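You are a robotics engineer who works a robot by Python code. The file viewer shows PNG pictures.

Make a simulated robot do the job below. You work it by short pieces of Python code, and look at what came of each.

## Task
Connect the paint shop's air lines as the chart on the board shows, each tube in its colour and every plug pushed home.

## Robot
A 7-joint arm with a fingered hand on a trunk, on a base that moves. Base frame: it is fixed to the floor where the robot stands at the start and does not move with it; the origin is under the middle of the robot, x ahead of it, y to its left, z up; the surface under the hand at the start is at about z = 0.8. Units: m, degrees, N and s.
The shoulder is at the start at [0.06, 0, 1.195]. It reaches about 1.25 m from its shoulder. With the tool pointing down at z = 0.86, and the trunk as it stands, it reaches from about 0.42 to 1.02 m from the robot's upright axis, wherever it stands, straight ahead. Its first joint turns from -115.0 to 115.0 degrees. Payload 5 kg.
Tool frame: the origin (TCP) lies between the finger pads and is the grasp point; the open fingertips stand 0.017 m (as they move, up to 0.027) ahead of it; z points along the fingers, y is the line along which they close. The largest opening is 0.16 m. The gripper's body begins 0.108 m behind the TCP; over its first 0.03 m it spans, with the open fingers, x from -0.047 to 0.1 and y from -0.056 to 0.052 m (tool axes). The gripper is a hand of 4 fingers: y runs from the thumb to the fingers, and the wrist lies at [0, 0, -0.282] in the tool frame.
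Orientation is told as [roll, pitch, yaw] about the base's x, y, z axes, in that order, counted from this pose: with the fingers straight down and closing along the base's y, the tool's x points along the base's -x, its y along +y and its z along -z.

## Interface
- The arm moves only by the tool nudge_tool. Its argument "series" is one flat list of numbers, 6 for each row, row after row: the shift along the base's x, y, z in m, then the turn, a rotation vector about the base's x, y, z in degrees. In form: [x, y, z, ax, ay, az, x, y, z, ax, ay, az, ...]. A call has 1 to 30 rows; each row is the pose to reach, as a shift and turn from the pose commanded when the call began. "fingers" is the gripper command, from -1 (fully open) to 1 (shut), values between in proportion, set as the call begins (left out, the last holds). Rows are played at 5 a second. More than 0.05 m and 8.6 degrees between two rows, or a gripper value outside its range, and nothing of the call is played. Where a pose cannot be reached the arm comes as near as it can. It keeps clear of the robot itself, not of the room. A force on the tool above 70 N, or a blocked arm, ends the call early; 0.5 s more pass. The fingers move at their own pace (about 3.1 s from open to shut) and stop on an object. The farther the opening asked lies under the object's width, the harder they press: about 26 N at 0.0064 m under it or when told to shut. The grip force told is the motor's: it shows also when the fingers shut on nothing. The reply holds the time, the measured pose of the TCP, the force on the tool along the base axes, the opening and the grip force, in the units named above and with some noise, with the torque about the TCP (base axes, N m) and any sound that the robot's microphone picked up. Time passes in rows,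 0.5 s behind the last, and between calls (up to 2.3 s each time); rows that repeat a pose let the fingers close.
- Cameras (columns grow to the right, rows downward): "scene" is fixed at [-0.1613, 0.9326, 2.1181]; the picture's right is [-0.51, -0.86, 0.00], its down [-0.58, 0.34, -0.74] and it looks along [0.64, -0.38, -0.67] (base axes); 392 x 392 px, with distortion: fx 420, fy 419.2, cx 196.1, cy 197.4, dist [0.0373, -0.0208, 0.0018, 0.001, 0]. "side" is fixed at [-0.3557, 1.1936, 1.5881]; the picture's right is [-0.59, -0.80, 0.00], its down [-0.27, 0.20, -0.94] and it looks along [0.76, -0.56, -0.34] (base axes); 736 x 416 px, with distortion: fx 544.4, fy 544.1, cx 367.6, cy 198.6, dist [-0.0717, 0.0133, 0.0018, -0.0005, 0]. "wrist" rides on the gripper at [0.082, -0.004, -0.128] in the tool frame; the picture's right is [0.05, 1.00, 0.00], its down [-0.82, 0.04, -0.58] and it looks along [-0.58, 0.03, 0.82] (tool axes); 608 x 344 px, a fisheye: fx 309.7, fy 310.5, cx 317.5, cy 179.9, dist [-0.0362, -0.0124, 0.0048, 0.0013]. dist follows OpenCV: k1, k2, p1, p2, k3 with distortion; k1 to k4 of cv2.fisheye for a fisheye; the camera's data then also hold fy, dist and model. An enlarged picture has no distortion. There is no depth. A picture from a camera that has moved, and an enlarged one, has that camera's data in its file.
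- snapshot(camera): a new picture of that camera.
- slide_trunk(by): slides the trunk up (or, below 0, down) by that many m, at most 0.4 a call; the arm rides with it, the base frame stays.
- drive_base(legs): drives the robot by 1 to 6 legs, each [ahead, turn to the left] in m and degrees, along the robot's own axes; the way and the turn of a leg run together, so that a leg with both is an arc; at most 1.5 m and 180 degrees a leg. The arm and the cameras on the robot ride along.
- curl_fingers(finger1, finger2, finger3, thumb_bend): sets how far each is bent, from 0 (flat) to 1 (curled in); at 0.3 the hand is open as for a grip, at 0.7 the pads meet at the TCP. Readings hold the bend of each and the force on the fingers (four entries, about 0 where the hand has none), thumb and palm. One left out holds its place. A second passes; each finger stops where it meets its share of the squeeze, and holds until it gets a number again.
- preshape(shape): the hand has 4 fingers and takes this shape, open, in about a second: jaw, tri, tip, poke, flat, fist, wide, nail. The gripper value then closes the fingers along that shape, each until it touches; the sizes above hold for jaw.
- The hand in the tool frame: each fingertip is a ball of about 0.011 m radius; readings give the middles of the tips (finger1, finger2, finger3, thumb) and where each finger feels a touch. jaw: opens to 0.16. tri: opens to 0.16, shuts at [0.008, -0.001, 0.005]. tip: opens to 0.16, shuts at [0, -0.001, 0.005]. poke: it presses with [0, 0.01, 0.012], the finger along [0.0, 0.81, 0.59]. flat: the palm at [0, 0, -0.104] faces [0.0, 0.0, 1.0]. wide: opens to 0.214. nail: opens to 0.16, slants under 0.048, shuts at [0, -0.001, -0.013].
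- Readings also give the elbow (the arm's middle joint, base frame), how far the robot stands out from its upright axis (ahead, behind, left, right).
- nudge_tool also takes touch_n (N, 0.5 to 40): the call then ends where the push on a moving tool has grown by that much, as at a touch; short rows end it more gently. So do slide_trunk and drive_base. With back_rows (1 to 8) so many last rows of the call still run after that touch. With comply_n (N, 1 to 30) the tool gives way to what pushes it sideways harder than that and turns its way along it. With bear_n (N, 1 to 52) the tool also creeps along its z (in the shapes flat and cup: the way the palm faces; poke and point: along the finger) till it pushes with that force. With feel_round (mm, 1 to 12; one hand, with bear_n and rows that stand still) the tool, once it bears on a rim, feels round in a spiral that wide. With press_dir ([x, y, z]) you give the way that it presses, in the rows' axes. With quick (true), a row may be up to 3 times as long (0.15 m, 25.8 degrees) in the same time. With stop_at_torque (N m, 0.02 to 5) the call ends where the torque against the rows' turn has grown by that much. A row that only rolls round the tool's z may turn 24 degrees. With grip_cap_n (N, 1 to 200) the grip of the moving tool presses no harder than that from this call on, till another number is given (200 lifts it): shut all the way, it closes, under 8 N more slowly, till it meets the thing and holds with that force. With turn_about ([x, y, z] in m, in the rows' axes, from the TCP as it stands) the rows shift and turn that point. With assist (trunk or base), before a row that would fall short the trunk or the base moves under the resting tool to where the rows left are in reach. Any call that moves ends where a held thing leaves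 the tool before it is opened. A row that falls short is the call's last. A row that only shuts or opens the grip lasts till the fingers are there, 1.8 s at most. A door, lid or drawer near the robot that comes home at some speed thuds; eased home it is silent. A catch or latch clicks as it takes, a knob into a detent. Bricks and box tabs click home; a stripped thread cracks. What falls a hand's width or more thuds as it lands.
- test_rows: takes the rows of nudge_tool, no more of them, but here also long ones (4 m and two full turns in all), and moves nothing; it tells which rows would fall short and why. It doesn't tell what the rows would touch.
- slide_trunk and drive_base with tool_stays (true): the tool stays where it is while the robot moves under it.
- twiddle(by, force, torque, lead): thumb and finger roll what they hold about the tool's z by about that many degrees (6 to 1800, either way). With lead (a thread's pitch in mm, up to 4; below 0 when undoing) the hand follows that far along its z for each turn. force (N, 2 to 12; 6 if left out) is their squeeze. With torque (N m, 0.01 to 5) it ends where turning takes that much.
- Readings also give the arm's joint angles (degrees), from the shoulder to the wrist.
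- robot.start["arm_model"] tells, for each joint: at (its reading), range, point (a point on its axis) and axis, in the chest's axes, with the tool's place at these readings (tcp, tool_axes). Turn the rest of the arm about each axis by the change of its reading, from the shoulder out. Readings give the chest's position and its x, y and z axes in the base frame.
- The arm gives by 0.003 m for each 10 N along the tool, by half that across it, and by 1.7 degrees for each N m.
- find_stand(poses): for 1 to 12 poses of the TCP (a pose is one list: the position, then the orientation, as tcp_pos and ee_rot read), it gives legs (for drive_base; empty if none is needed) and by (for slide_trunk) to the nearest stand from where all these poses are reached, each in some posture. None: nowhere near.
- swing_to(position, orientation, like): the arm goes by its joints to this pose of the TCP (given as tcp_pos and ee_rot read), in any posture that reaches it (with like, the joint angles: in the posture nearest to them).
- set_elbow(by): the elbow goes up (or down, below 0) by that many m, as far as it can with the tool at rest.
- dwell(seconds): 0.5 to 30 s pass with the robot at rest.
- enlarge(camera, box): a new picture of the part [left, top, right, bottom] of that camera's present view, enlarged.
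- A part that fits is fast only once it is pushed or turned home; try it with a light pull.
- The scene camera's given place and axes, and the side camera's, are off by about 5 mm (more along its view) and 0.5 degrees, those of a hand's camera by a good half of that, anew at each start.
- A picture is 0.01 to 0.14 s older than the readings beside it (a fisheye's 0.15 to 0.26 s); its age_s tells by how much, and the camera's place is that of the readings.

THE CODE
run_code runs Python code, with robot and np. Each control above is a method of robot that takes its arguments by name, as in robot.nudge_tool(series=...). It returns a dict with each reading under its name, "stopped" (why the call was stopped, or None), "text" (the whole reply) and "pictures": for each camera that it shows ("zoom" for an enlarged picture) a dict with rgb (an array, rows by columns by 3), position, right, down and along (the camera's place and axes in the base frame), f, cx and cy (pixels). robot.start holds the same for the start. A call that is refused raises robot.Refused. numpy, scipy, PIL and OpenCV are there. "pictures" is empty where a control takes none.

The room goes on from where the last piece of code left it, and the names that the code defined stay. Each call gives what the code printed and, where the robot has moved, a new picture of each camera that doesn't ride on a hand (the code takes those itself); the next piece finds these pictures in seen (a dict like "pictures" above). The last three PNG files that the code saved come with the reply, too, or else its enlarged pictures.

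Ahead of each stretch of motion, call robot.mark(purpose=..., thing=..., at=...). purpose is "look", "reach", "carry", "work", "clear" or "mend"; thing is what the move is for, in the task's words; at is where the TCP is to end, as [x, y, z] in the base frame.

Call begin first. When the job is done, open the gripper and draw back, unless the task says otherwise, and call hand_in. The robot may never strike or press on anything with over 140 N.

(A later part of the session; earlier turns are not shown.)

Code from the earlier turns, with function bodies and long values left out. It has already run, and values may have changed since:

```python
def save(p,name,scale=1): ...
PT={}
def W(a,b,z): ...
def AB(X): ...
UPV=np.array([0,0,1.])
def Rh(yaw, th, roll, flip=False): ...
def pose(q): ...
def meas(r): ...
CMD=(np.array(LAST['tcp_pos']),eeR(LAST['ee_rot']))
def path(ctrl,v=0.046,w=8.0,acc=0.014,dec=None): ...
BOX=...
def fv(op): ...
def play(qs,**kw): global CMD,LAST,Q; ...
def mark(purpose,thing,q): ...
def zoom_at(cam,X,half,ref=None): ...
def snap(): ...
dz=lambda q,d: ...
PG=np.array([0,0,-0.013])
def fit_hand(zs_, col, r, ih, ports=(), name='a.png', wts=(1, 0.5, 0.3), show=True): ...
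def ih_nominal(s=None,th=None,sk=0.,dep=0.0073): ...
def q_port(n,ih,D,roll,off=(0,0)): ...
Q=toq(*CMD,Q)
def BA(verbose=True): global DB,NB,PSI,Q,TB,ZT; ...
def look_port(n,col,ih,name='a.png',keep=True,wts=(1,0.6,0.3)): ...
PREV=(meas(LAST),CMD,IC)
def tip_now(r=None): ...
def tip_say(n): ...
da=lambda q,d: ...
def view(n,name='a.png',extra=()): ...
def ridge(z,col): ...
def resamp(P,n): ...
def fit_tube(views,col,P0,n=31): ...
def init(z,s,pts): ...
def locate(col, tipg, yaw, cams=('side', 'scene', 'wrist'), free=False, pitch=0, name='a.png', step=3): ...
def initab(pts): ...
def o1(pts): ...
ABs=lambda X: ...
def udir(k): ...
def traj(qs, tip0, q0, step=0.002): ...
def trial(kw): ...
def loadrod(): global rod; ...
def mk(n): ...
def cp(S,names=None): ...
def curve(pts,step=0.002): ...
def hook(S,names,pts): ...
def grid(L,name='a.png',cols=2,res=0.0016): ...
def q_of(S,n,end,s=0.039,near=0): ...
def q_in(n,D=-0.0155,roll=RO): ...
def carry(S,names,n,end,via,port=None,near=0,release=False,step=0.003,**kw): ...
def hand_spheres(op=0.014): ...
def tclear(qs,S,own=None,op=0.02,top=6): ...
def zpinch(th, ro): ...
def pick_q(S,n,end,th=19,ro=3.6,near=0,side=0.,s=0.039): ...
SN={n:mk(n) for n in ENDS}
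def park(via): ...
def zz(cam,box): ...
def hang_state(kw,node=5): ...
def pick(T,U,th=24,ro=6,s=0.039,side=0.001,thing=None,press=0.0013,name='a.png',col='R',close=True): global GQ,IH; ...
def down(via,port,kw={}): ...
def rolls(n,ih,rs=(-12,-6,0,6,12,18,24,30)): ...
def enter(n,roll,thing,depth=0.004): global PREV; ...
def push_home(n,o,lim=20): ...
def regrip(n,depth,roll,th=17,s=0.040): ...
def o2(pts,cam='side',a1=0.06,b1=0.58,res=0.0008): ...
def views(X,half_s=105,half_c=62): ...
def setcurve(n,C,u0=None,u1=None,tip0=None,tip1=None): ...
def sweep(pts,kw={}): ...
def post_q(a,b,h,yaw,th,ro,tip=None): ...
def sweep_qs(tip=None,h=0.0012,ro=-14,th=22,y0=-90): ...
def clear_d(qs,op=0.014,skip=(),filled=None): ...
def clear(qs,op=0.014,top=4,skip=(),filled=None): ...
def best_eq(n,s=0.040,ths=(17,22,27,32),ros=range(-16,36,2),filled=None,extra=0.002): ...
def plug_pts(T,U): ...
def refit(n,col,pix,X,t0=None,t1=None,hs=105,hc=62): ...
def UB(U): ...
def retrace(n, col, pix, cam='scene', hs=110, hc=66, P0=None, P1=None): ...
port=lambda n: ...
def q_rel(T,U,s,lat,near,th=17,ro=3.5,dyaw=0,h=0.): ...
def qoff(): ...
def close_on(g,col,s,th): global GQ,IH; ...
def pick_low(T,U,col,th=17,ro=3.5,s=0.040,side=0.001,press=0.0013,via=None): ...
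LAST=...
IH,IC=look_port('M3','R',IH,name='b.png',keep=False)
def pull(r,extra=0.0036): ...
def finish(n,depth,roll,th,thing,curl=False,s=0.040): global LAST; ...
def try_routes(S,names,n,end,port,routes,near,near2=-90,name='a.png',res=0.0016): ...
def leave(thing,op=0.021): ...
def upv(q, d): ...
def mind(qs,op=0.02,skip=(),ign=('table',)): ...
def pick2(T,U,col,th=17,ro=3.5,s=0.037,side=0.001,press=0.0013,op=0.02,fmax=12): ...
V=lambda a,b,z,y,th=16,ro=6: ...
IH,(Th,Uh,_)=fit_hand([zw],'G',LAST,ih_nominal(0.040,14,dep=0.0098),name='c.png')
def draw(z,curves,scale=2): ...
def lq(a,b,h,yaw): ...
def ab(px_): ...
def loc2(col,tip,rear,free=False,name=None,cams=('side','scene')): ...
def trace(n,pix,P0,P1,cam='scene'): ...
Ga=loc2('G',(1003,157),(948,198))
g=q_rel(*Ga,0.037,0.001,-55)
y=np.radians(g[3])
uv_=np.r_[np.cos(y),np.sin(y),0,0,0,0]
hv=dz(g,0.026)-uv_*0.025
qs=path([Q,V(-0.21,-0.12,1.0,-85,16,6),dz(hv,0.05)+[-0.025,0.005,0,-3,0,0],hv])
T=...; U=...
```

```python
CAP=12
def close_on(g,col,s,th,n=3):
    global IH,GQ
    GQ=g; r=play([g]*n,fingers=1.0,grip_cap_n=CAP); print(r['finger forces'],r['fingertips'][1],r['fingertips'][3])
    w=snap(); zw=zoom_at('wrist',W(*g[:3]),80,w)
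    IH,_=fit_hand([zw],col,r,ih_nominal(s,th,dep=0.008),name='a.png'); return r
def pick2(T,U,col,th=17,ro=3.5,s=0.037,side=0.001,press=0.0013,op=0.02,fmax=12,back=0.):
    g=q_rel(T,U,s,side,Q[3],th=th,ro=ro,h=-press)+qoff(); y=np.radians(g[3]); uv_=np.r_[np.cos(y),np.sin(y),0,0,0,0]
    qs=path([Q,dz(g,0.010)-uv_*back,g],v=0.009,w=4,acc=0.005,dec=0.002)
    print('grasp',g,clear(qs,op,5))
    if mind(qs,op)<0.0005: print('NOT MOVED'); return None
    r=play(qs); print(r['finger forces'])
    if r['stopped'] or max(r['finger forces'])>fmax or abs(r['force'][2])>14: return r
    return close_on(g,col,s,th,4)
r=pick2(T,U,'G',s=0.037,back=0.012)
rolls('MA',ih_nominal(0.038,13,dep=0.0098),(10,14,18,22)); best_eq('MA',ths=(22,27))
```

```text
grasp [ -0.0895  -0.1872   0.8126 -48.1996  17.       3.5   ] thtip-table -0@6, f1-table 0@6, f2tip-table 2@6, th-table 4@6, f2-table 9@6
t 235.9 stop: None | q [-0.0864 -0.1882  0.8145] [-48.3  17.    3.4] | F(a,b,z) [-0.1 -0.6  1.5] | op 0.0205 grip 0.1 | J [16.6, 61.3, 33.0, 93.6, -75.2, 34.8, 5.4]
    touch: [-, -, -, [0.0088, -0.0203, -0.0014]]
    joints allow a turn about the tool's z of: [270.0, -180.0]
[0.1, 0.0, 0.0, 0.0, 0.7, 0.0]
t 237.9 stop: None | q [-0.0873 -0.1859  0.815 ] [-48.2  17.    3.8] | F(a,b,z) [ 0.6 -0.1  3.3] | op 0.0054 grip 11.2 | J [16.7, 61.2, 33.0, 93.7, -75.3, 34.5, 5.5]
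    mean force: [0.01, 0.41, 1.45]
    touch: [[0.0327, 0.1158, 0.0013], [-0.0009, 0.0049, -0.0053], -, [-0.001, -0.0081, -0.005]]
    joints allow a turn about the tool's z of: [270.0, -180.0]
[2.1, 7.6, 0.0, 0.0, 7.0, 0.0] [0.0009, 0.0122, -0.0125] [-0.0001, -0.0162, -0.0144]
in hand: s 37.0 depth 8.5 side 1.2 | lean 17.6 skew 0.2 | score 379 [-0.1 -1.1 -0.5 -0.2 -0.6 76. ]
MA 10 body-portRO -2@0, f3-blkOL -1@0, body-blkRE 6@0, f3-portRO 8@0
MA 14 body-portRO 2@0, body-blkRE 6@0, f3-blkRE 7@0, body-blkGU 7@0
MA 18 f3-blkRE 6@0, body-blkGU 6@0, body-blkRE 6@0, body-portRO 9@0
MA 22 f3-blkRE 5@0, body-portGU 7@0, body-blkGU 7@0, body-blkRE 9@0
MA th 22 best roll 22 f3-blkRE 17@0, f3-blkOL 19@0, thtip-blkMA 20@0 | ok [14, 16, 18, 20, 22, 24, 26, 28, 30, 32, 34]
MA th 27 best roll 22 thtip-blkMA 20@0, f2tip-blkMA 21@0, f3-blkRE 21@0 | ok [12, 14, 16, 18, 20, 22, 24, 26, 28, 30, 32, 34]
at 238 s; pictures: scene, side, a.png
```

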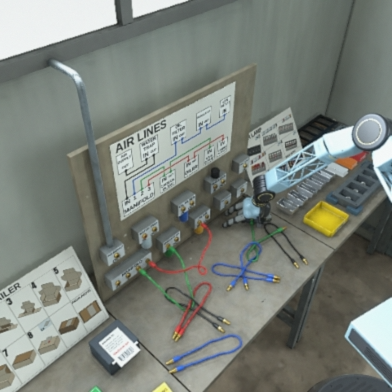

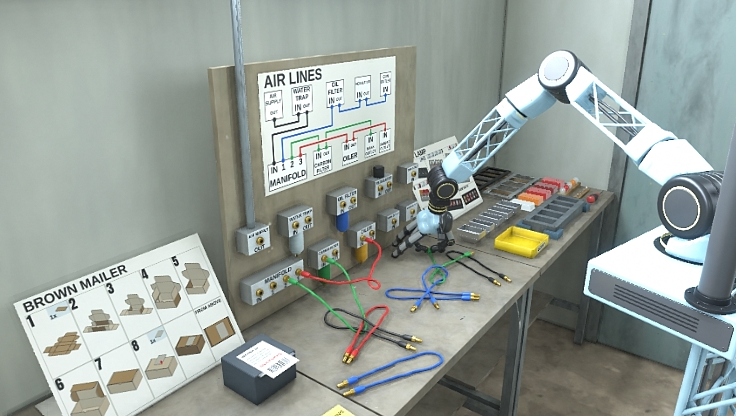

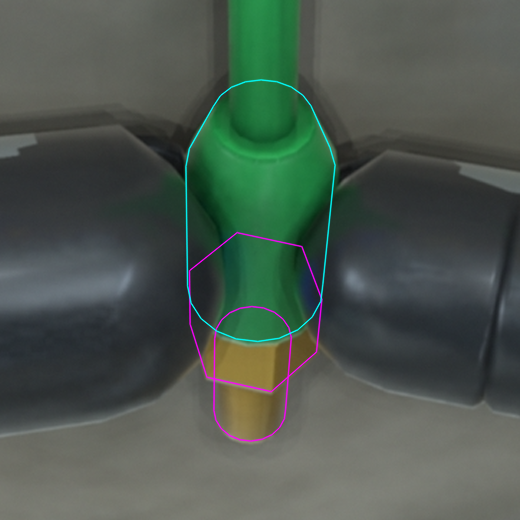

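```python
ihg=ih_nominal(0.037,14,dep=0.0095); RL=19
pre=q_port('MA',ihg,0.032,RL)
qs=path([Q,Q+[-0.018,0.012,0.014,0,0,0],V(-0.135,-0.16,0.87,-35,16,9),V(-0.125,-0.125,0.92,-8,14,17),da(pre,-0.02),pre],v=0.03,w=7,acc=0.006)
print(len(qs),clear(qs,0.006,5))
def carry_to(n,col,qs,ihg,thing,curl=True,hold=0):
    global IH,IC,LAST
    if mind(qs,0.006)<0.002: print('NOT MOVED'); return None
    mark('carry',thing,qs[-1])
    r=play([Q]*hold+qs+([] if curl else [qs[-1]])); print(r['finger forces'],r['fingertips'])
    if not r['stopped']:
        if curl: r=robot.curl_fingers(finger1=0.0,finger3=0.0); LAST=r; print(r['finger forces'],r['fingertips'])
        IH,IC=look_port(n,col,ihg)
    return r
r=carry_to('MA','G',qs,ihg,'green plug to the mask outlet')
```

```text
14 thtip-table 2@0, f1-table 2@0, f2tip-table 4@0, th-table 6@0, f2-table 11@0
t 241.4 stop: None | q [-0.0676 -0.1174  0.925 ] [-0.1 14.3 18.7] | F(a,b,z) [-0.7 -0.4 -0.1] | op 0.0043 grip 5.5 | J [36.4, 70.7, 64.7, 90.1, -56.2, 44.9, -66.2]
    touch: [-, [0.0024, 0.005, -0.0029], -, [0.0016, -0.0083, -0.0034]]
    joints allow a turn about the tool's z of: [320.0, -110.0]
[0.0, 5.4, 0.1, 0.0, 5.3, 0.0] [[0.0301, 0.0958, 0.0041], [0.0002, 0.0114, -0.0113], [-0.0306, 0.0957, 0.0037], [-0.0001, -0.0162, -0.0144]]
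[0.0, 5.3, 0.0, 0.0, 5.3, 0.0] [[0.0302, 0.1143, -0.0067], [0.0002, 0.0114, -0.0113], [-0.0295, 0.114, -0.0067], [-0.0001, -0.0162, -0.0144]]
reg ['FO', 'OO', 'MA'] mm [ 0.5  2.  -0.4] deg [-0.02  0.    0.02] res 0.2
in hand: s 36.0 depth 12.6 side 1.4 | lean 6.8 skew 0.1 | score 486 [ 0.6 -1.4 -3.4 -0.1  7.2 34.6]
tip from port (a,b,z) mm [-29.3  -2.7   4.1] yaw -2.6 pitch 7.0
at 242 s; pictures: scene, side, a.png
```

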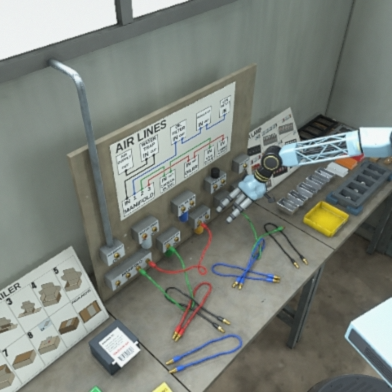

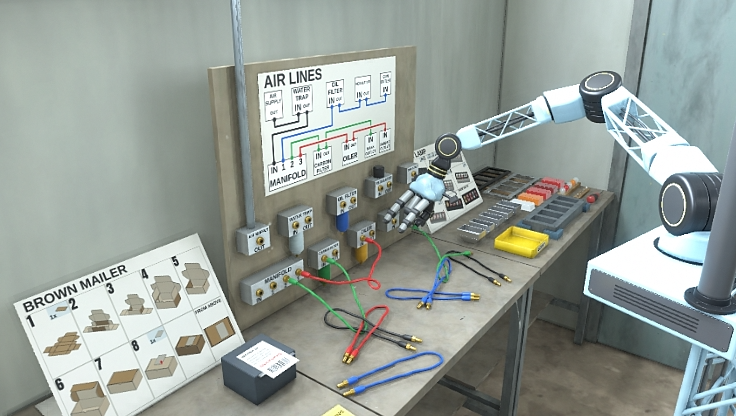

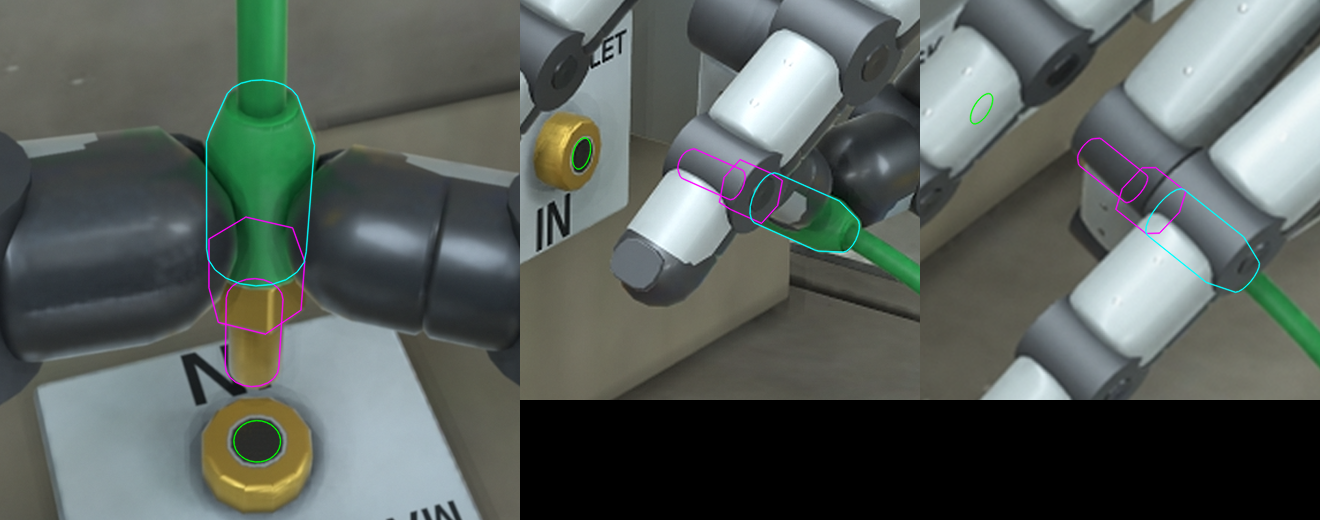

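```python
def enter(n,roll,thing,depth=0.004,tn=4.5):
    global PREV
    PREV=(meas(LAST),CMD,IC)
    home=q_port(n,IC,-0.0155,roll); near=q_port(n,IC,0.005,roll)
    qs=path([Q,da(near,-0.010),near],v=0.0048,w=1.8,acc=0.003,dec=0.0012); k=int(round((0.005+depth)/0.0015))
    qs+=[da(near,(0.005+depth)*i/k) for i in range(1,k+1)]
    print('end',qs[-1],clear(qs,0.006,4,skip=(n,)))
    if mind(qs,0.006,(n,))<0.001: print('NOT MOVED'); return None,None
    mark('work',thing,home)
    r=play(qs,touch_n=tn); o=tip_say(n); print(r['finger forces']); return r,o
r,o=enter('MA',19,'green plug into the mask outlet',depth=0.0045,tn=3)
view('MA')
```

```text
end [-0.0342 -0.1158  0.9247  0.1347  6.5538 19.    ] body-portGU 4@14, body-blkRE 6@14, body-blkGU 6@14, body-portRO 10@14
t 245.9 stop: stopped in row 15: the force on the tool changed by as much as was asked; the commanded pose now lies on the row's line, as far along as the tool got | q [-0.0367 -0.1175  0.9246] [-0.   6.5 19. ] | F(a,b,z) [-0.1 -0.1 -1.2] | op 0.1217 grip 5.6 | J [30.4, 74.9, 66.1, 76.9, -51.8, 58.4, -72.5]
    touch: [-, [-0.0005, 0.0046, -0.0022], -, [0.0003, -0.009, -0.001]]
    joints allow a turn about the tool's z of: [300.0, -100.0]
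    stopped in row 15: the force on the tool changed by as much as was asked; the commanded pose now lies on the row's line, as far along as the tool got
   tip by readings mm [ 0.5 -1.1 -1.2] yaw -0.0 pitch -0.4
[0.1, 5.4, 0.0, 0.1, 5.5, 0.0]
at 246 s; pictures: scene, side, a.png
```

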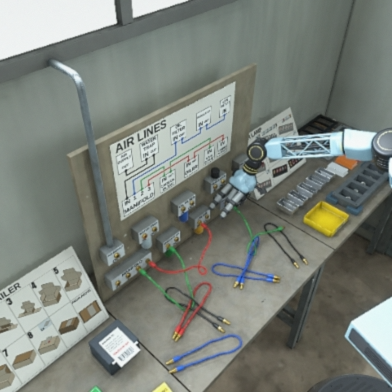

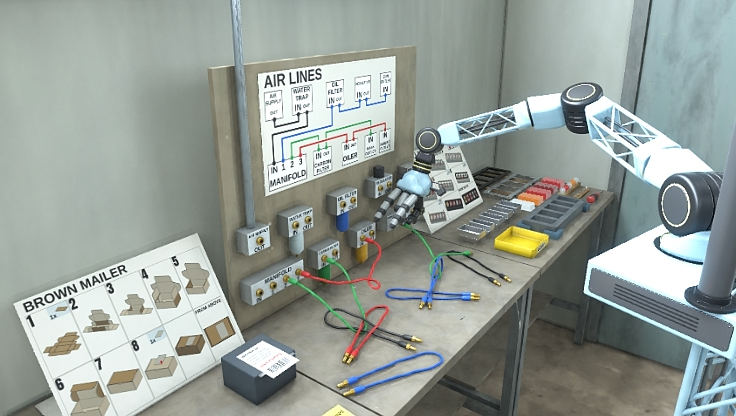

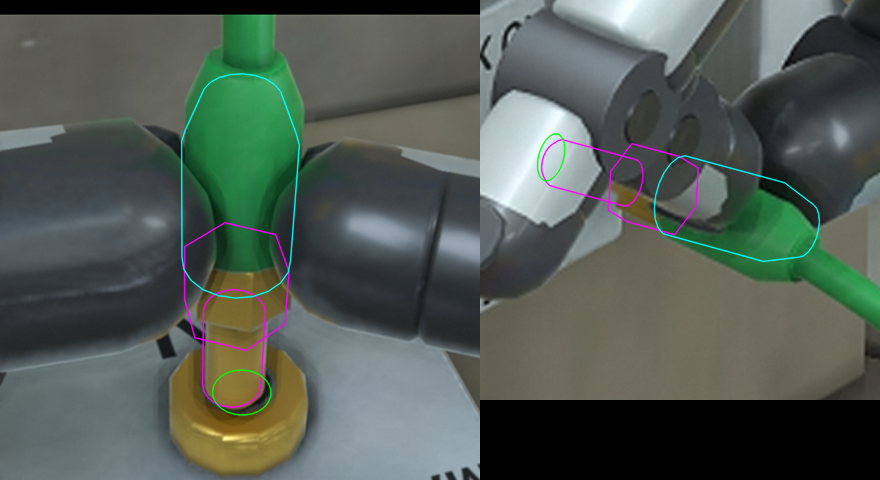

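```python
IH,IC=look_port('MA','G',ih_nominal(0.034,0,dep=0.012),keep=False)
w=snap(); save(zoom_at('wrist',PT['MA']-NB*0.008,50,w),'b.png',1); save(zoom_at('side',PT['MA']-NB*0.025,30),'c.png',1)
```

```text
reg ['OO'] mm [ 0.5  1.  -0.3] deg [-0.02  0.01  0.01] res 0.0
in hand: s 32.7 depth 12.9 side 0.7 | lean -0.6 skew 0.3 | score 528 [ 3.7 -0.6 -3.  -0.3 20.4 31.1]
tip from port (a,b,z) mm [-2.  -1.3  1.4] yaw -2.6 pitch 6.6
at 246 s; pictures: a.png, b.png, c.png
```

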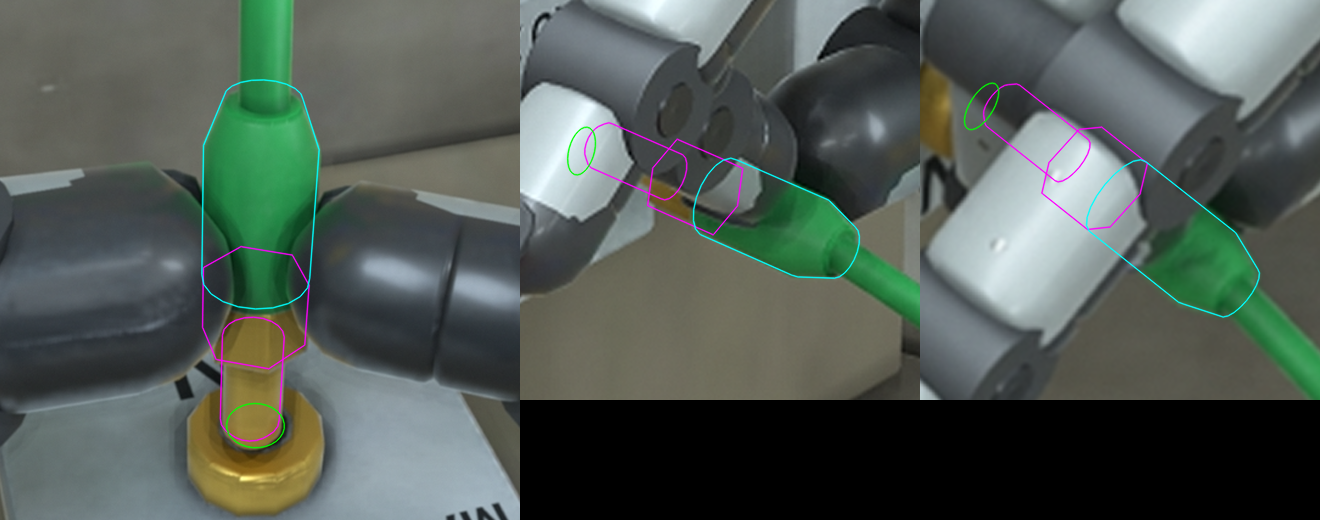

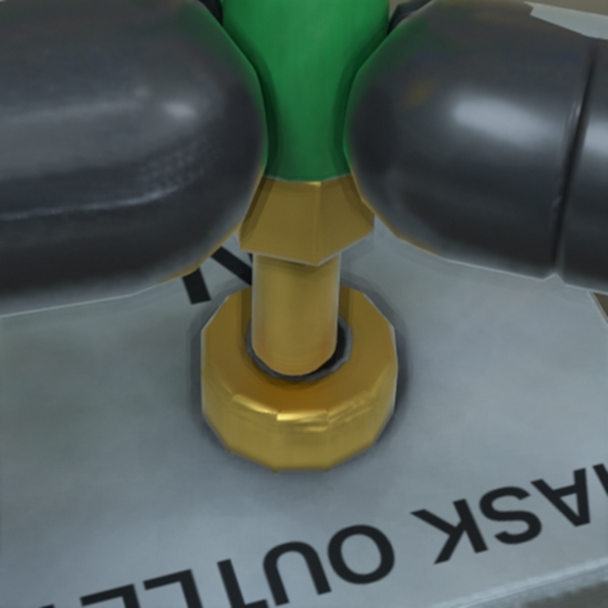

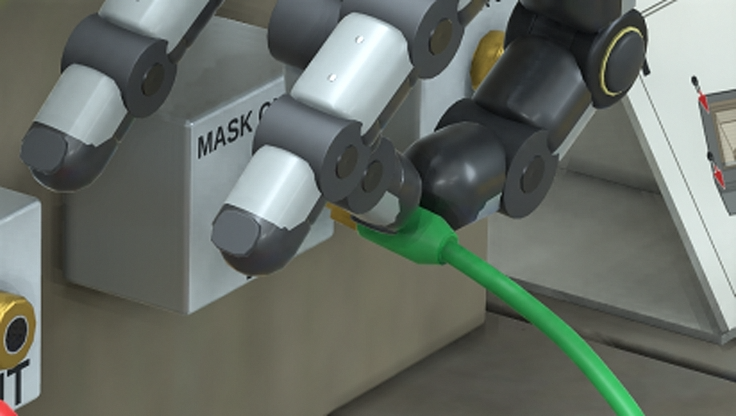

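```python
def q_tip(n,ih,depth,yaw,th,roll,off=(0,0)):
    R=Rh(yaw,th,roll); tipw=PT[n]+NB*depth+TB*off[0]+UPV*off[1]
    return np.r_[AB(tipw-R@(ih[0]-PG)),yaw,th,roll]
PREV=(meas(LAST),CMD,IC)
y1=Q[3]+2.6; t1=Q[4]+0.5
qs=[q_tip('MA',IC,-0.0022,Q[3]+1.3,Q[4],19,(-0.0004,0.0003))]+[q_tip('MA',IC,d,y1,t1,19,(0,-0.0003+0.1*d)) for d in(-0.002,-0.001,0,0.001,0.002,0.003,0.004)]
print(Q,qs[0],qs[-1],clear(qs,0.006,4,skip=('MA',)))
if mind(qs,0.006,('MA',))>0.0:
    r=play(qs,touch_n=3.5); o=tip_say('MA'); print(r['finger forces'])
    IH,IC=look_port('MA','G',IH,keep=False)
    w=snap(); save(zoom_at('wrist',PT['MA']-NB*0.008,50,w),'b.png',1)
```

```text
[-0.0367 -0.1175  0.9246 -0.0281  6.4525 18.9877] [-0.0369 -0.1174  0.9235  1.2719  6.4525 19.    ] [-0.0306 -0.1177  0.923   2.5719  6.9525 19.    ] body-portGU -2@7, body-blkGU 1@7, body-blkRE 3@7, f3-blkRE 8@7
at 246 s; pictures: none, as the robot has not moved
```

```python
for yw in(0,1.5):
  for th in(7,8.5,10):
    for ro in(15,17,19):
        print(yw,th,ro,clear(q_tip('MA',IC,0.004,yw,th,ro),0.006,3,skip=('MA',)))
```

```text
0 7 15 body-portRO 2@0, body-blkRE 3@0, body-blkGU 4@0
0 7 17 body-blkRE 3@0, body-blkGU 3@0, body-portGU 6@0
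0 7 19 body-portGU 2@0, body-blkRE 3@0, body-blkGU 4@0
0 8.5 15 body-portRO 4@0, body-blkRE 6@0, body-blkGU 7@0
0 8.5 17 body-blkRE 6@0, body-blkGU 7@0, body-portRO 7@0
0 8.5 19 body-portGU 6@0, body-blkRE 6@0, body-blkGU 7@0
0 10 15 body-portRO 6@0, f3-blkOL 8@0, body-blkRE 9@0
0 10 17 body-blkRE 9@0, body-portRO 9@0, body-blkGU 10@0
0 10 19 body-blkRE 9@0, body-portGU 10@0, body-blkGU 10@0
1.5 7 15 body-blkGU 2@0, body-portRO 3@0, body-blkRE 3@0
1.5 7 17 body-blkGU 2@0, body-blkRE 3@0, body-portGU 4@0
1.5 7 19 body-portGU 0@0, body-blkGU 2@0, body-blkRE 3@0
1.5 8.5 15 body-portRO 5@0, body-blkGU 5@0, body-blkRE 6@0
1.5 8.5 17 body-blkGU 5@0, body-blkRE 6@0, body-portGU 7@0
1.5 8.5 19 body-portGU 3@0, body-blkGU 5@0, body-blkRE 6@0
1.5 10 15 body-portRO 7@0, body-blkGU 8@0, body-blkRE 9@0
1.5 10 17 body-blkGU 8@0, body-blkRE 9@0, body-portRO 9@0
1.5 10 19 body-portGU 7@0, body-blkGU 8@0, body-blkRE 9@0
at 246 s; pictures: none, as the robot has not moved
```

```python
qs=[q_tip('MA',IC,-0.0022,0.5,6.5,18,(-0.0004,0.0003))]+[q_tip('MA',IC,d,1.0,6.5+1.2*(d+0.002)/0.006,17,(0,-0.0003+0.1*d)) for d in(-0.002,-0.001,0,0.001,0.002,0.003,0.004)]
print(qs[-1],clear(qs,0.006,4,skip=('MA',)))
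r=play(qs,touch_n=3.5); o=tip_say('MA'); print(r['finger forces'])
IH,IC=look_port('MA','G',IH,keep=False)
w=snap(); save(zoom_at('wrist',PT['MA']-NB*0.008,50,w),'b.png',1)
```

```text
[-0.0309 -0.1163  0.9227  1.      7.7    17.    ] body-blkGU 4@7, body-blkRE 4@7, body-portGU 6@7, body-portRO 7@7
t 248.1 stop: stopped in row 8: the force on the tool changed by as much as was asked; the commanded pose now lies on the row's line, as far along as the tool got | q [-0.0337 -0.1147  0.9249] [ 0.9  7.5 16.9] | F(a,b,z) [ 0.2 -0.5  0.2] | op 0.1262 grip 5.7 | J [29.5, 74.0, 65.0, 77.4, -53.2, 57.4, -72.0]
    touch: [-, [-0.0003, 0.005, -0.0011], -, [-0.0013, -0.0094, -0.001]]
    joints allow a turn about the tool's z of: [310.0, -100.0]
    stopped in row 8: the force on the tool changed by as much as was asked; the commanded pose now lies on the row's line, as far along as the tool got
   tip by readings mm [1.2 1.6 2.2] yaw -1.8 pitch 7.7
[0.0, 5.2, 0.0, 0.0, 5.3, 0.1]
reg ['OO'] mm [-0.   0.4  0. ] deg [-0.01 -0.    0.  ] res 0.0
in hand: s 31.1 depth 15.1 side 1.8 | lean -3.6 skew 0.3 | score 579 [-0.8 -1.2 -1.8  0.   3.  91.2]
tip from port (a,b,z) mm [0.1 0.1 1.2] yaw -2.6 pitch 10.5
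at 248 s; pictures: scene, side, a.png, b.png
```

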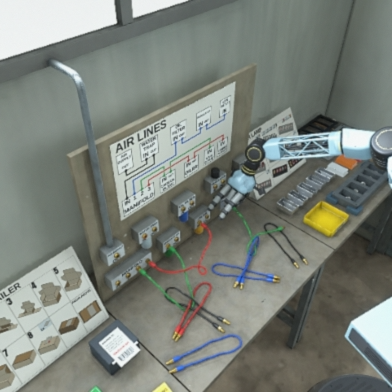

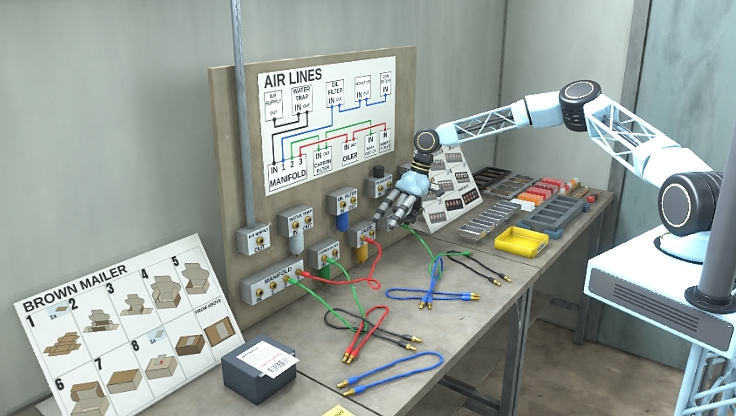

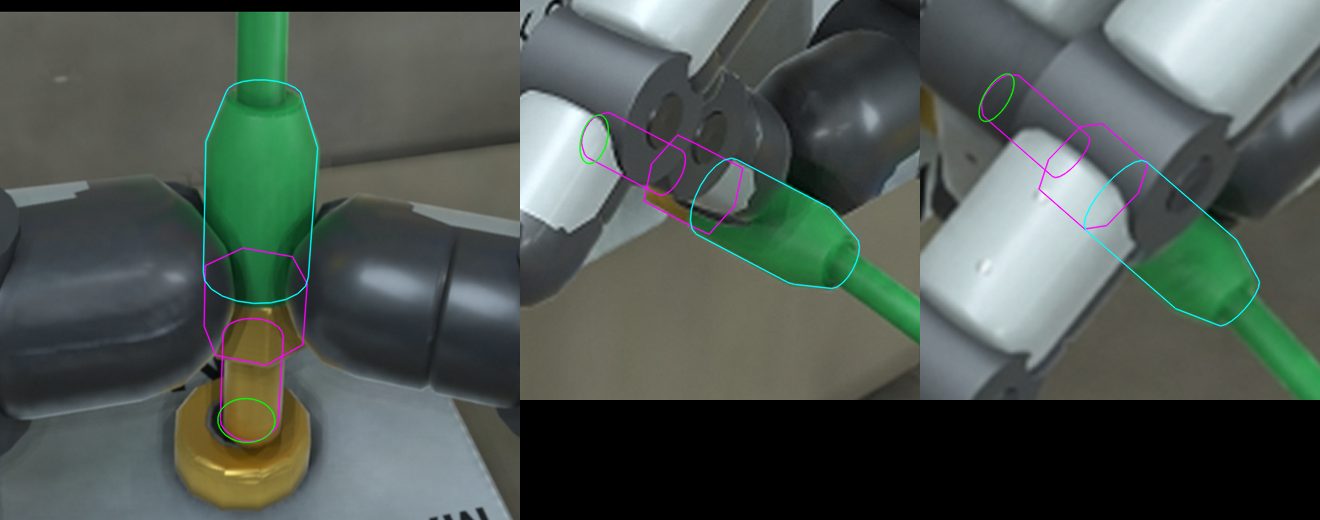

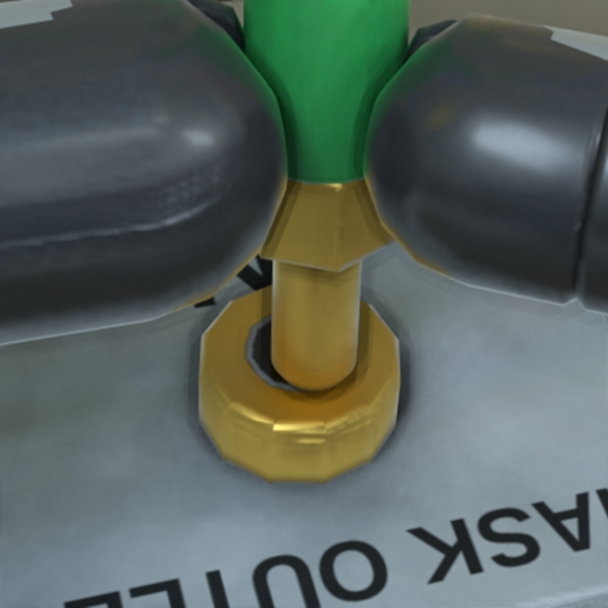

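```python
g=V(-0.105,-0.168,zpinch(17,3.5)+0.0015,-40,17,3.5)
qs=path([Q,da(Q,-0.025),V(-0.115,-0.14,0.885,-18,9,12),dz(g,0.02)+[-0.008,0.004,0,3,-4,1],g],v=0.03,w=7,acc=0.008,dec=0.004)
print(len(qs),clear(qs,0.006,4,skip=('MA',)),'|',tclear(g,{k:SN[k] for k in('K2',)}))
if mind(qs,0.006,('MA',))>0.002:
    mark('mend','green plug: set it down to take it anew',g)
    r=play(qs); print(r['finger forces'])
    r=play([Q],fingers=fv(0.021),grip_cap_n=200)
    y=np.radians(Q[3]); tg=np.r_[Q[:2]+0.032*np.array([np.cos(y),np.sin(y)]),0.8066]
    T,U,H=locate('G',tg,Q[3],cams=('wrist',),step=3)
    save(snap(),'b.png',2)
```

```text
13 f1-table 3@12, thtip-table 3@12, f2tip-table 5@12, th-table 7@12 | th-K2[10] 3, thtip-K2[10] 4
t 251.1 stop: None | q [-0.1037 -0.1672  0.8168] [-39.7  17.2   3.2] | F(a,b,z) [0.7 0.7 4.5] | op 0.1288 grip 7.2 | J [16.8, 59.7, 32.8, 97.9, -78.3, 31.5, 1.8]
    touch: [-, [-0.0025, 0.0051, -0.0034], -, [-0.0013, -0.0078, -0.0032]]
    joints allow a turn about the tool's z of: [290.0, -170.0]
[0.0, 8.6, 0.0, 0.1, 6.3, 0.1]
t 252.7 stop: None | q [-0.1042 -0.1678  0.8144] [-39.6  17.1   3.2] | F(a,b,z) [ 0.6  0.6 -0.1] | op 0.0223 grip 0.0 | J [16.8, 59.9, 32.7, 97.8, -78.4, 31.5, 1.8]
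    mean force: [-0.44, 0.37, 2.1]
    joints allow a turn about the tool's z of: [290.0, -170.0]
G tip [-0.0783 -0.1911  0.8059] yaw -37.0 pitch -1.4 score 481
at 253 s; pictures: scene, side, a.png, b.png
```

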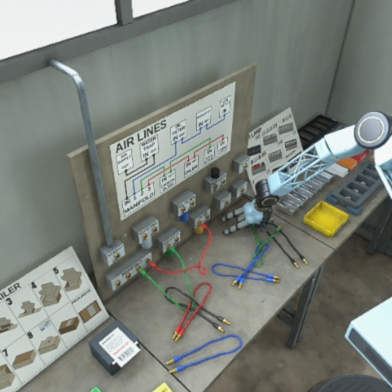

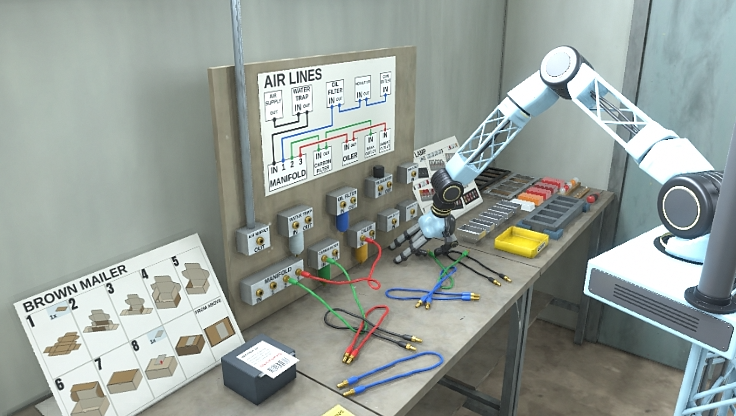

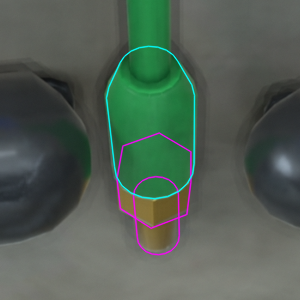

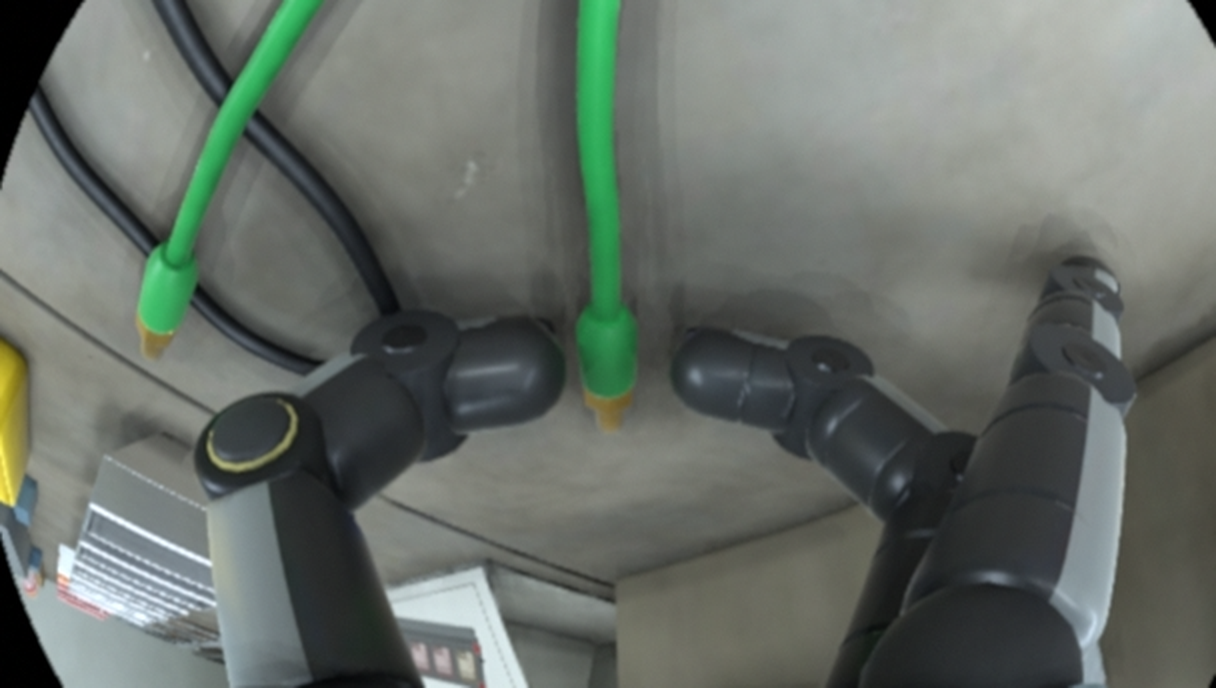

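```python
CAP=200
mark('mend','green plug: pinch anew',Q)
def pick_low(T,U,col,th=17,ro=3.5,s=0.040,side=0.001,press=0.0013,via=None,n=5):
    g=q_rel(T,U,s,side,Q[3],th=th,ro=ro,h=-press)+qoff(); print('grasp',g,clear(g,0.022,3))
    mid=dz((Q+g)/2,0.001) if via is None else via(g)
    r=play(path([Q,mid,g],v=0.007,w=4,acc=0.004,dec=0.002)); print(r['finger forces'])
    if r['stopped'] or max(r['finger forces'])>12 or abs(r['force'][2])>14: return r
    return close_on(g,col,s,th,n)
r=pick_low(T,U,'G',s=0.040)
```

```text
grasp [ -0.1104  -0.1664   0.8126 -37.035   17.       3.5   ] thtip-table -0@0, f1-table 0@0, f2tip-table 2@0
t 254.0 stop: None | q [-0.1088 -0.1666  0.813 ] [-36.6  17.3   3.3] | F(a,b,z) [ 1.3 -0.4  5.2] | op 0.0209 grip 0.0 | J [17.3, 59.6, 32.7, 98.9, -79.6, 30.1, -0.1]
    touch: [-, -, -, [0.0082, -0.0226, -0.003]]
    joints allow a turn about the tool's z of: [290.0, -170.0]
[0.0, 0.0, 0.0, 0.0, 4.7, 0.0]
t 256.0 stop: None | q [-0.1097 -0.1657  0.8124] [-36.7  16.8   4.1] | F(a,b,z) [1.6 1.9 3.7] | op 0.0061 grip 26.0 | J [17.9, 59.7, 33.0, 99.1, -79.3, 29.5, -0.3]
    mean force: [0.61, -0.12, 4.29]
    touch: [[0.0328, 0.117, -0.001], [-0.0013, 0.005, -0.0091], -, [-0.0023, -0.008, -0.0087]]
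    joints allow a turn about the tool's z of: [290.0, -170.0]
[3.7, 20.2, 0.0, 0.0, 20.7, 0.0] [0.0, 0.0124, -0.0115] [-0.0005, -0.0165, -0.0147]
in hand: s 42.0 depth 7.5 side 2.0 | lean 18.8 skew -1.4 | score 365 [ 1.8 -1.9  0.4  1.4 -1.8 37.7]
at 256 s; pictures: scene, side, a.png
```

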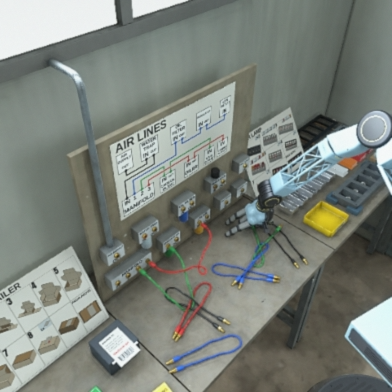

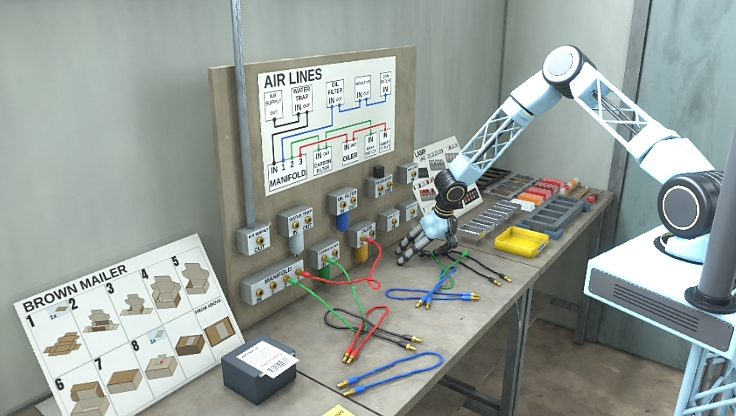

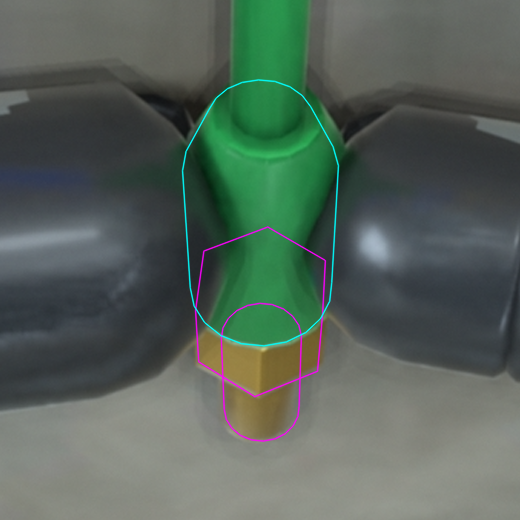

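```python
ihg=ih_nominal(0.042,15,dep=0.009); RL=18
pre=q_port('MA',ihg,0.030,RL)
qs=path([Q,Q+[-0.012,0.008,0.02,0,0,0],V(-0.135,-0.14,0.88,-22,16,10),V(-0.12,-0.12,0.922,-4,15,17),da(pre,-0.02),pre],v=0.03,w=7,acc=0.007)
print(len(qs),clear(qs,0.006,5))
r=carry_to('MA','G',qs,ihg,'green plug to the mask outlet')
```

```text
12 thtip-table 3@0, f1-table 3@0, f2tip-table 5@0, th-table 8@0, f2-table 12@0
t 258.9 stop: None | q [-0.0735 -0.1172  0.9232] [ 0.1 14.9 17.9] | F(a,b,z) [-0.1  0.8 -0.6] | op 0.0046 grip 11.3 | J [36.2, 69.8, 63.4, 91.6, -57.2, 43.0, -64.9]
    touch: [-, [0.0008, 0.0049, -0.0097], -, [0.0006, -0.0061, -0.0103]]
    joints allow a turn about the tool's z of: [320.0, -110.0]
[0.0, 11.5, 0.1, 0.1, 11.0, 0.0] [[0.03, 0.0923, 0.0064], [0.0003, 0.0132, -0.0112], [-0.03, 0.0925, 0.0049], [0.0003, -0.0154, -0.0142]]
[0.0, 10.8, 0.1, 0.0, 10.3, 0.1] [[0.0302, 0.1234, -0.0137], [0.0003, 0.0132, -0.0112], [-0.0299, 0.1232, -0.0124], [0.0003, -0.0154, -0.0142]]
reg ['FO', 'OO', 'MA'] mm [ 0.6  1.9 -0.2] deg [-0.01 -0.03  0.01] res 0.6
in hand: s 40.3 depth 9.3 side 0.8 | lean 14.0 skew 0.6 | score 415 [-1.6 -0.8 -0.3 -0.6  1.  47. ]
tip from port (a,b,z) mm [-31.9  -2.    1.7] yaw -0.9 pitch 0.7
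at 261 s; pictures: scene, side, a.png
```

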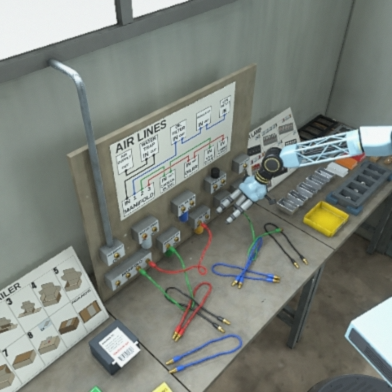

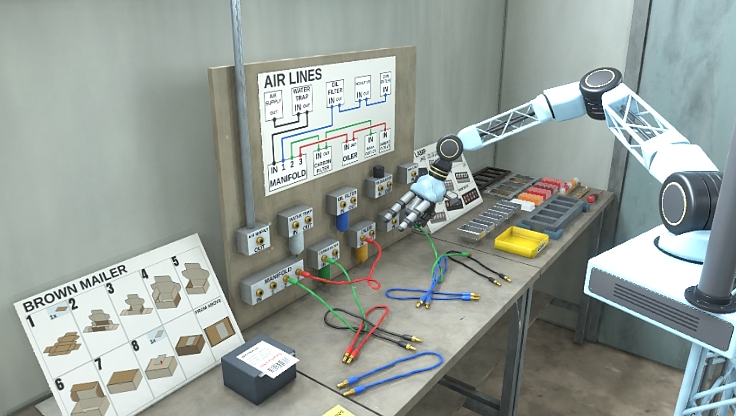

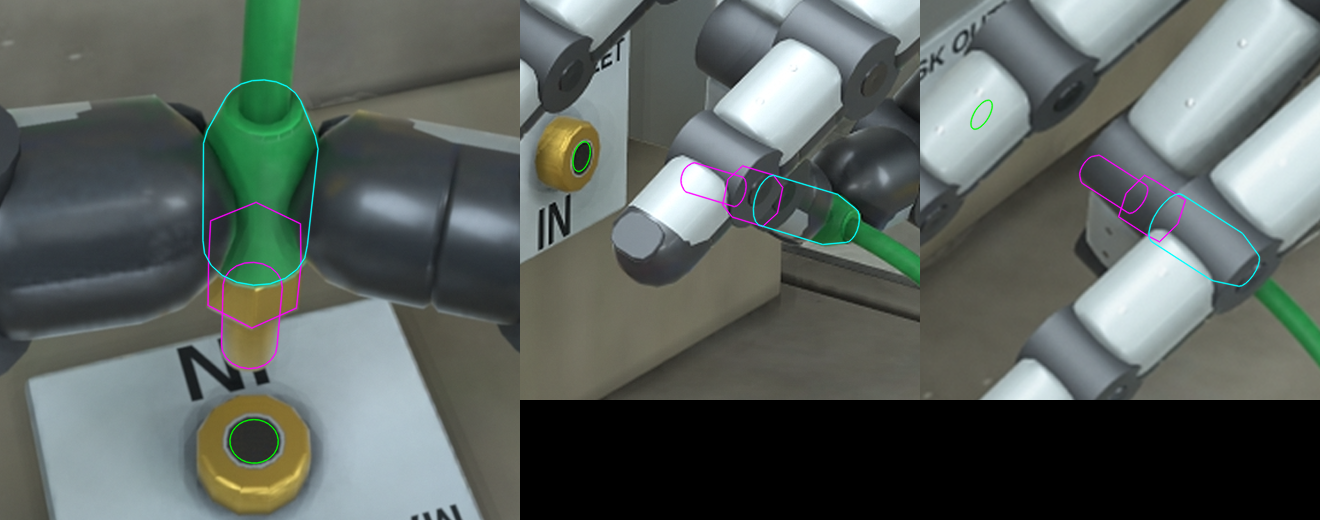

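```python
r,o=enter('MA',18,'green plug into the mask outlet',depth=0.008)
w=snap(); save(zoom_at('wrist',PT['MA']-NB*0.008,50,w),'b.png',1); view('MA')
```

```text
end [-0.032  -0.115   0.9223  0.6444 14.2566 18.    ] body-portRO 16@17, f3-blkOL 17@17, body-blkGU 17@17, f3-blkRE 18@17
t 264.3 stop: stopped in row 15: the force on the tool changed by as much as was asked; the commanded pose now lies on the row's line, as far along as the tool got | q [-0.0384 -0.1151  0.9211] [ 0.7 14.2 18. ] | F(a,b,z) [-2.7 -0.5 -2.1] | op 0.1307 grip 10.0 | J [32.9, 72.1, 63.7, 84.6, -55.3, 46.7, -68.8]
    touch: [-, [-0.0005, 0.0045, -0.0049], -, [-0.0034, -0.0086, -0.0065]]
    joints allow a turn about the tool's z of: [310.0, -110.0]
    stopped in row 15: the force on the tool changed by as much as was asked; the commanded pose now lies on the row's line, as far along as the tool got
   tip by readings mm [ 3.   0.8 -1.2] yaw 0.0 pitch 0.0
[0.0, 9.6, 0.0, 0.0, 10.0, 0.1]
at 264 s; pictures: scene, side, b.png, a.png
```

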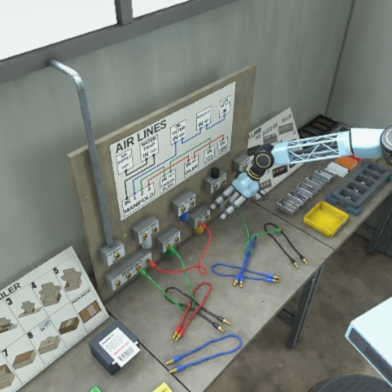

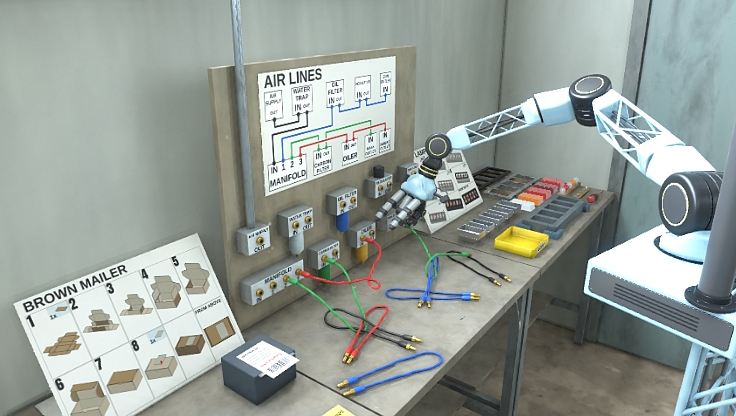

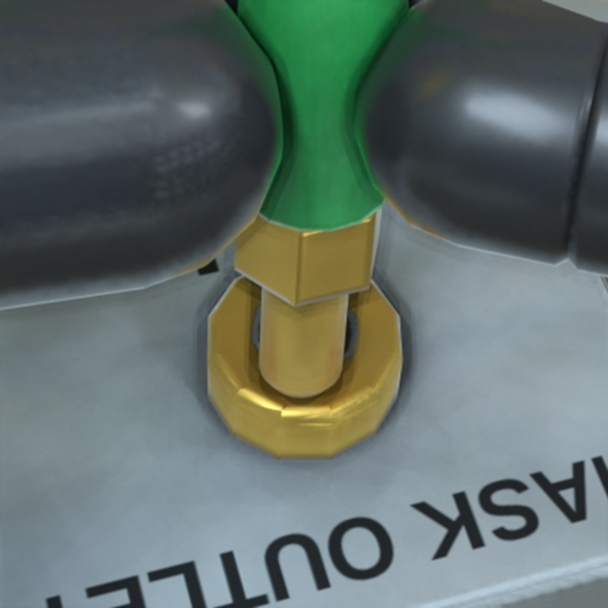

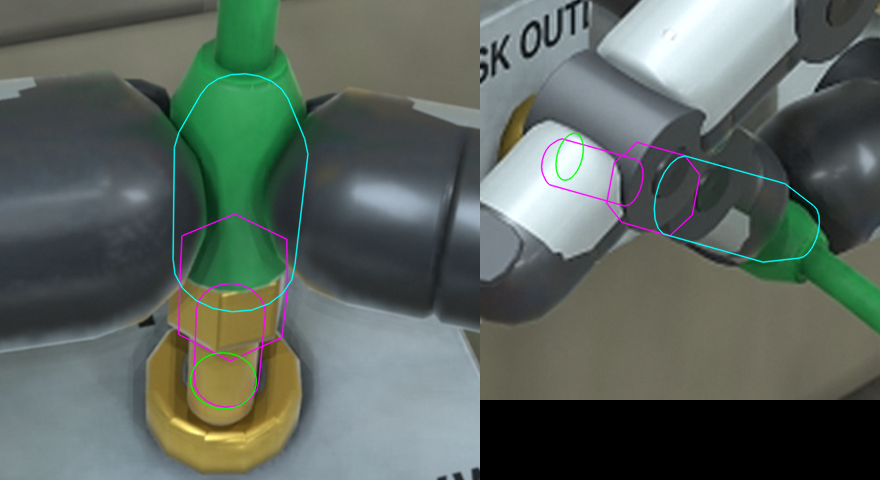

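```python
IH,IC=look_port('MA','G',ih_nominal(0.038,6,dep=0.010),keep=False)
print(LAST['fingertips'])
```

```text
reg ['OO'] mm [ 0.1  0.9 -0. ] deg [-0.02  0.    0.01] res 0.0
in hand: s 36.8 depth 9.9 side 0.9 | lean 2.0 skew 1.9 | score 379 [-0.5 -0.8 -0.1 -1.9  4.  47.6]
tip from port (a,b,z) mm [ 0.3 -2.5  4.4] yaw -4.9 pitch 11.0
[[0.0302, 0.1258, -0.0168], [0.0004, 0.0123, -0.0105], [-0.0306, 0.123, -0.0137], [0.0003, -0.0154, -0.0142]]
at 264 s; pictures: a.png
```

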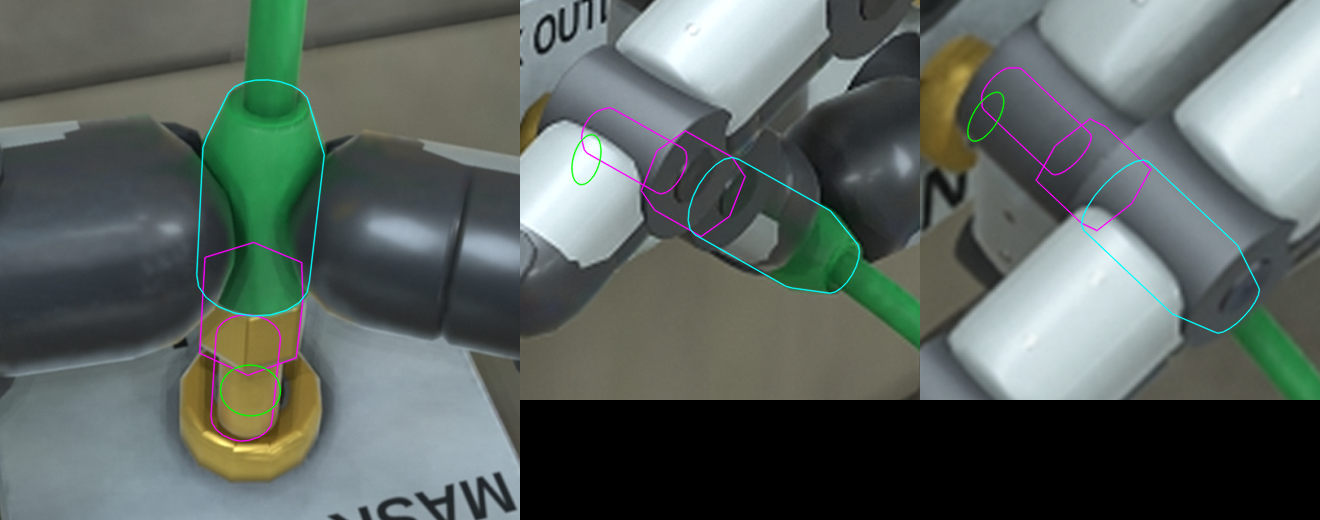

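```python
PREV=(meas(LAST),CMD,IC)
r=play([Q]*4,fingers=1.0); print(r['finger forces'],r['fingertips'])
IH,IC=look_port('MA','G',IH,keep=False)
w=snap(); save(zoom_at('wrist',PT['MA']-NB*0.008,50,w),'b.png',1)
```

```text
t 265.6 stop: None | q [-0.0379 -0.1158  0.9198] [ 0.7 14.2 18. ] | F(a,b,z) [-0.8  0.1 -1. ] | op 0.0041 grip 12.0 | J [33.0, 72.1, 63.7, 84.7, -55.3, 46.7, -68.8]
    mean force: [-1.21, -0.24, -0.83]
    touch: [-, [-0.0021, 0.0063, -0.004], -, [-0.0033, -0.0083, -0.0052]]
    joints allow a turn about the tool's z of: [310.0, -110.0]
[0.0, 10.2, 0.1, 0.1, 9.7, 0.0] [[0.0303, 0.1031, 0.0002], [0.0004, 0.0123, -0.0105], [-0.0301, 0.1013, 0.0021], [0.0003, -0.0154, -0.0142]]
reg ['OO'] mm [ 0.2  0.9 -0.1] deg [-0.02  0.01  0.01] res 0.0
in hand: s 36.3 depth 9.0 side -0.2 | lean 0.4 skew 1.2 | score 343 [-0.3  1.1  0.9  0.8  1.5 52.2]
tip from port (a,b,z) mm [ 0.1 -2.3  5.4] yaw -4.6 pitch 12.7
at 266 s; pictures: scene, side, a.png, b.png
```

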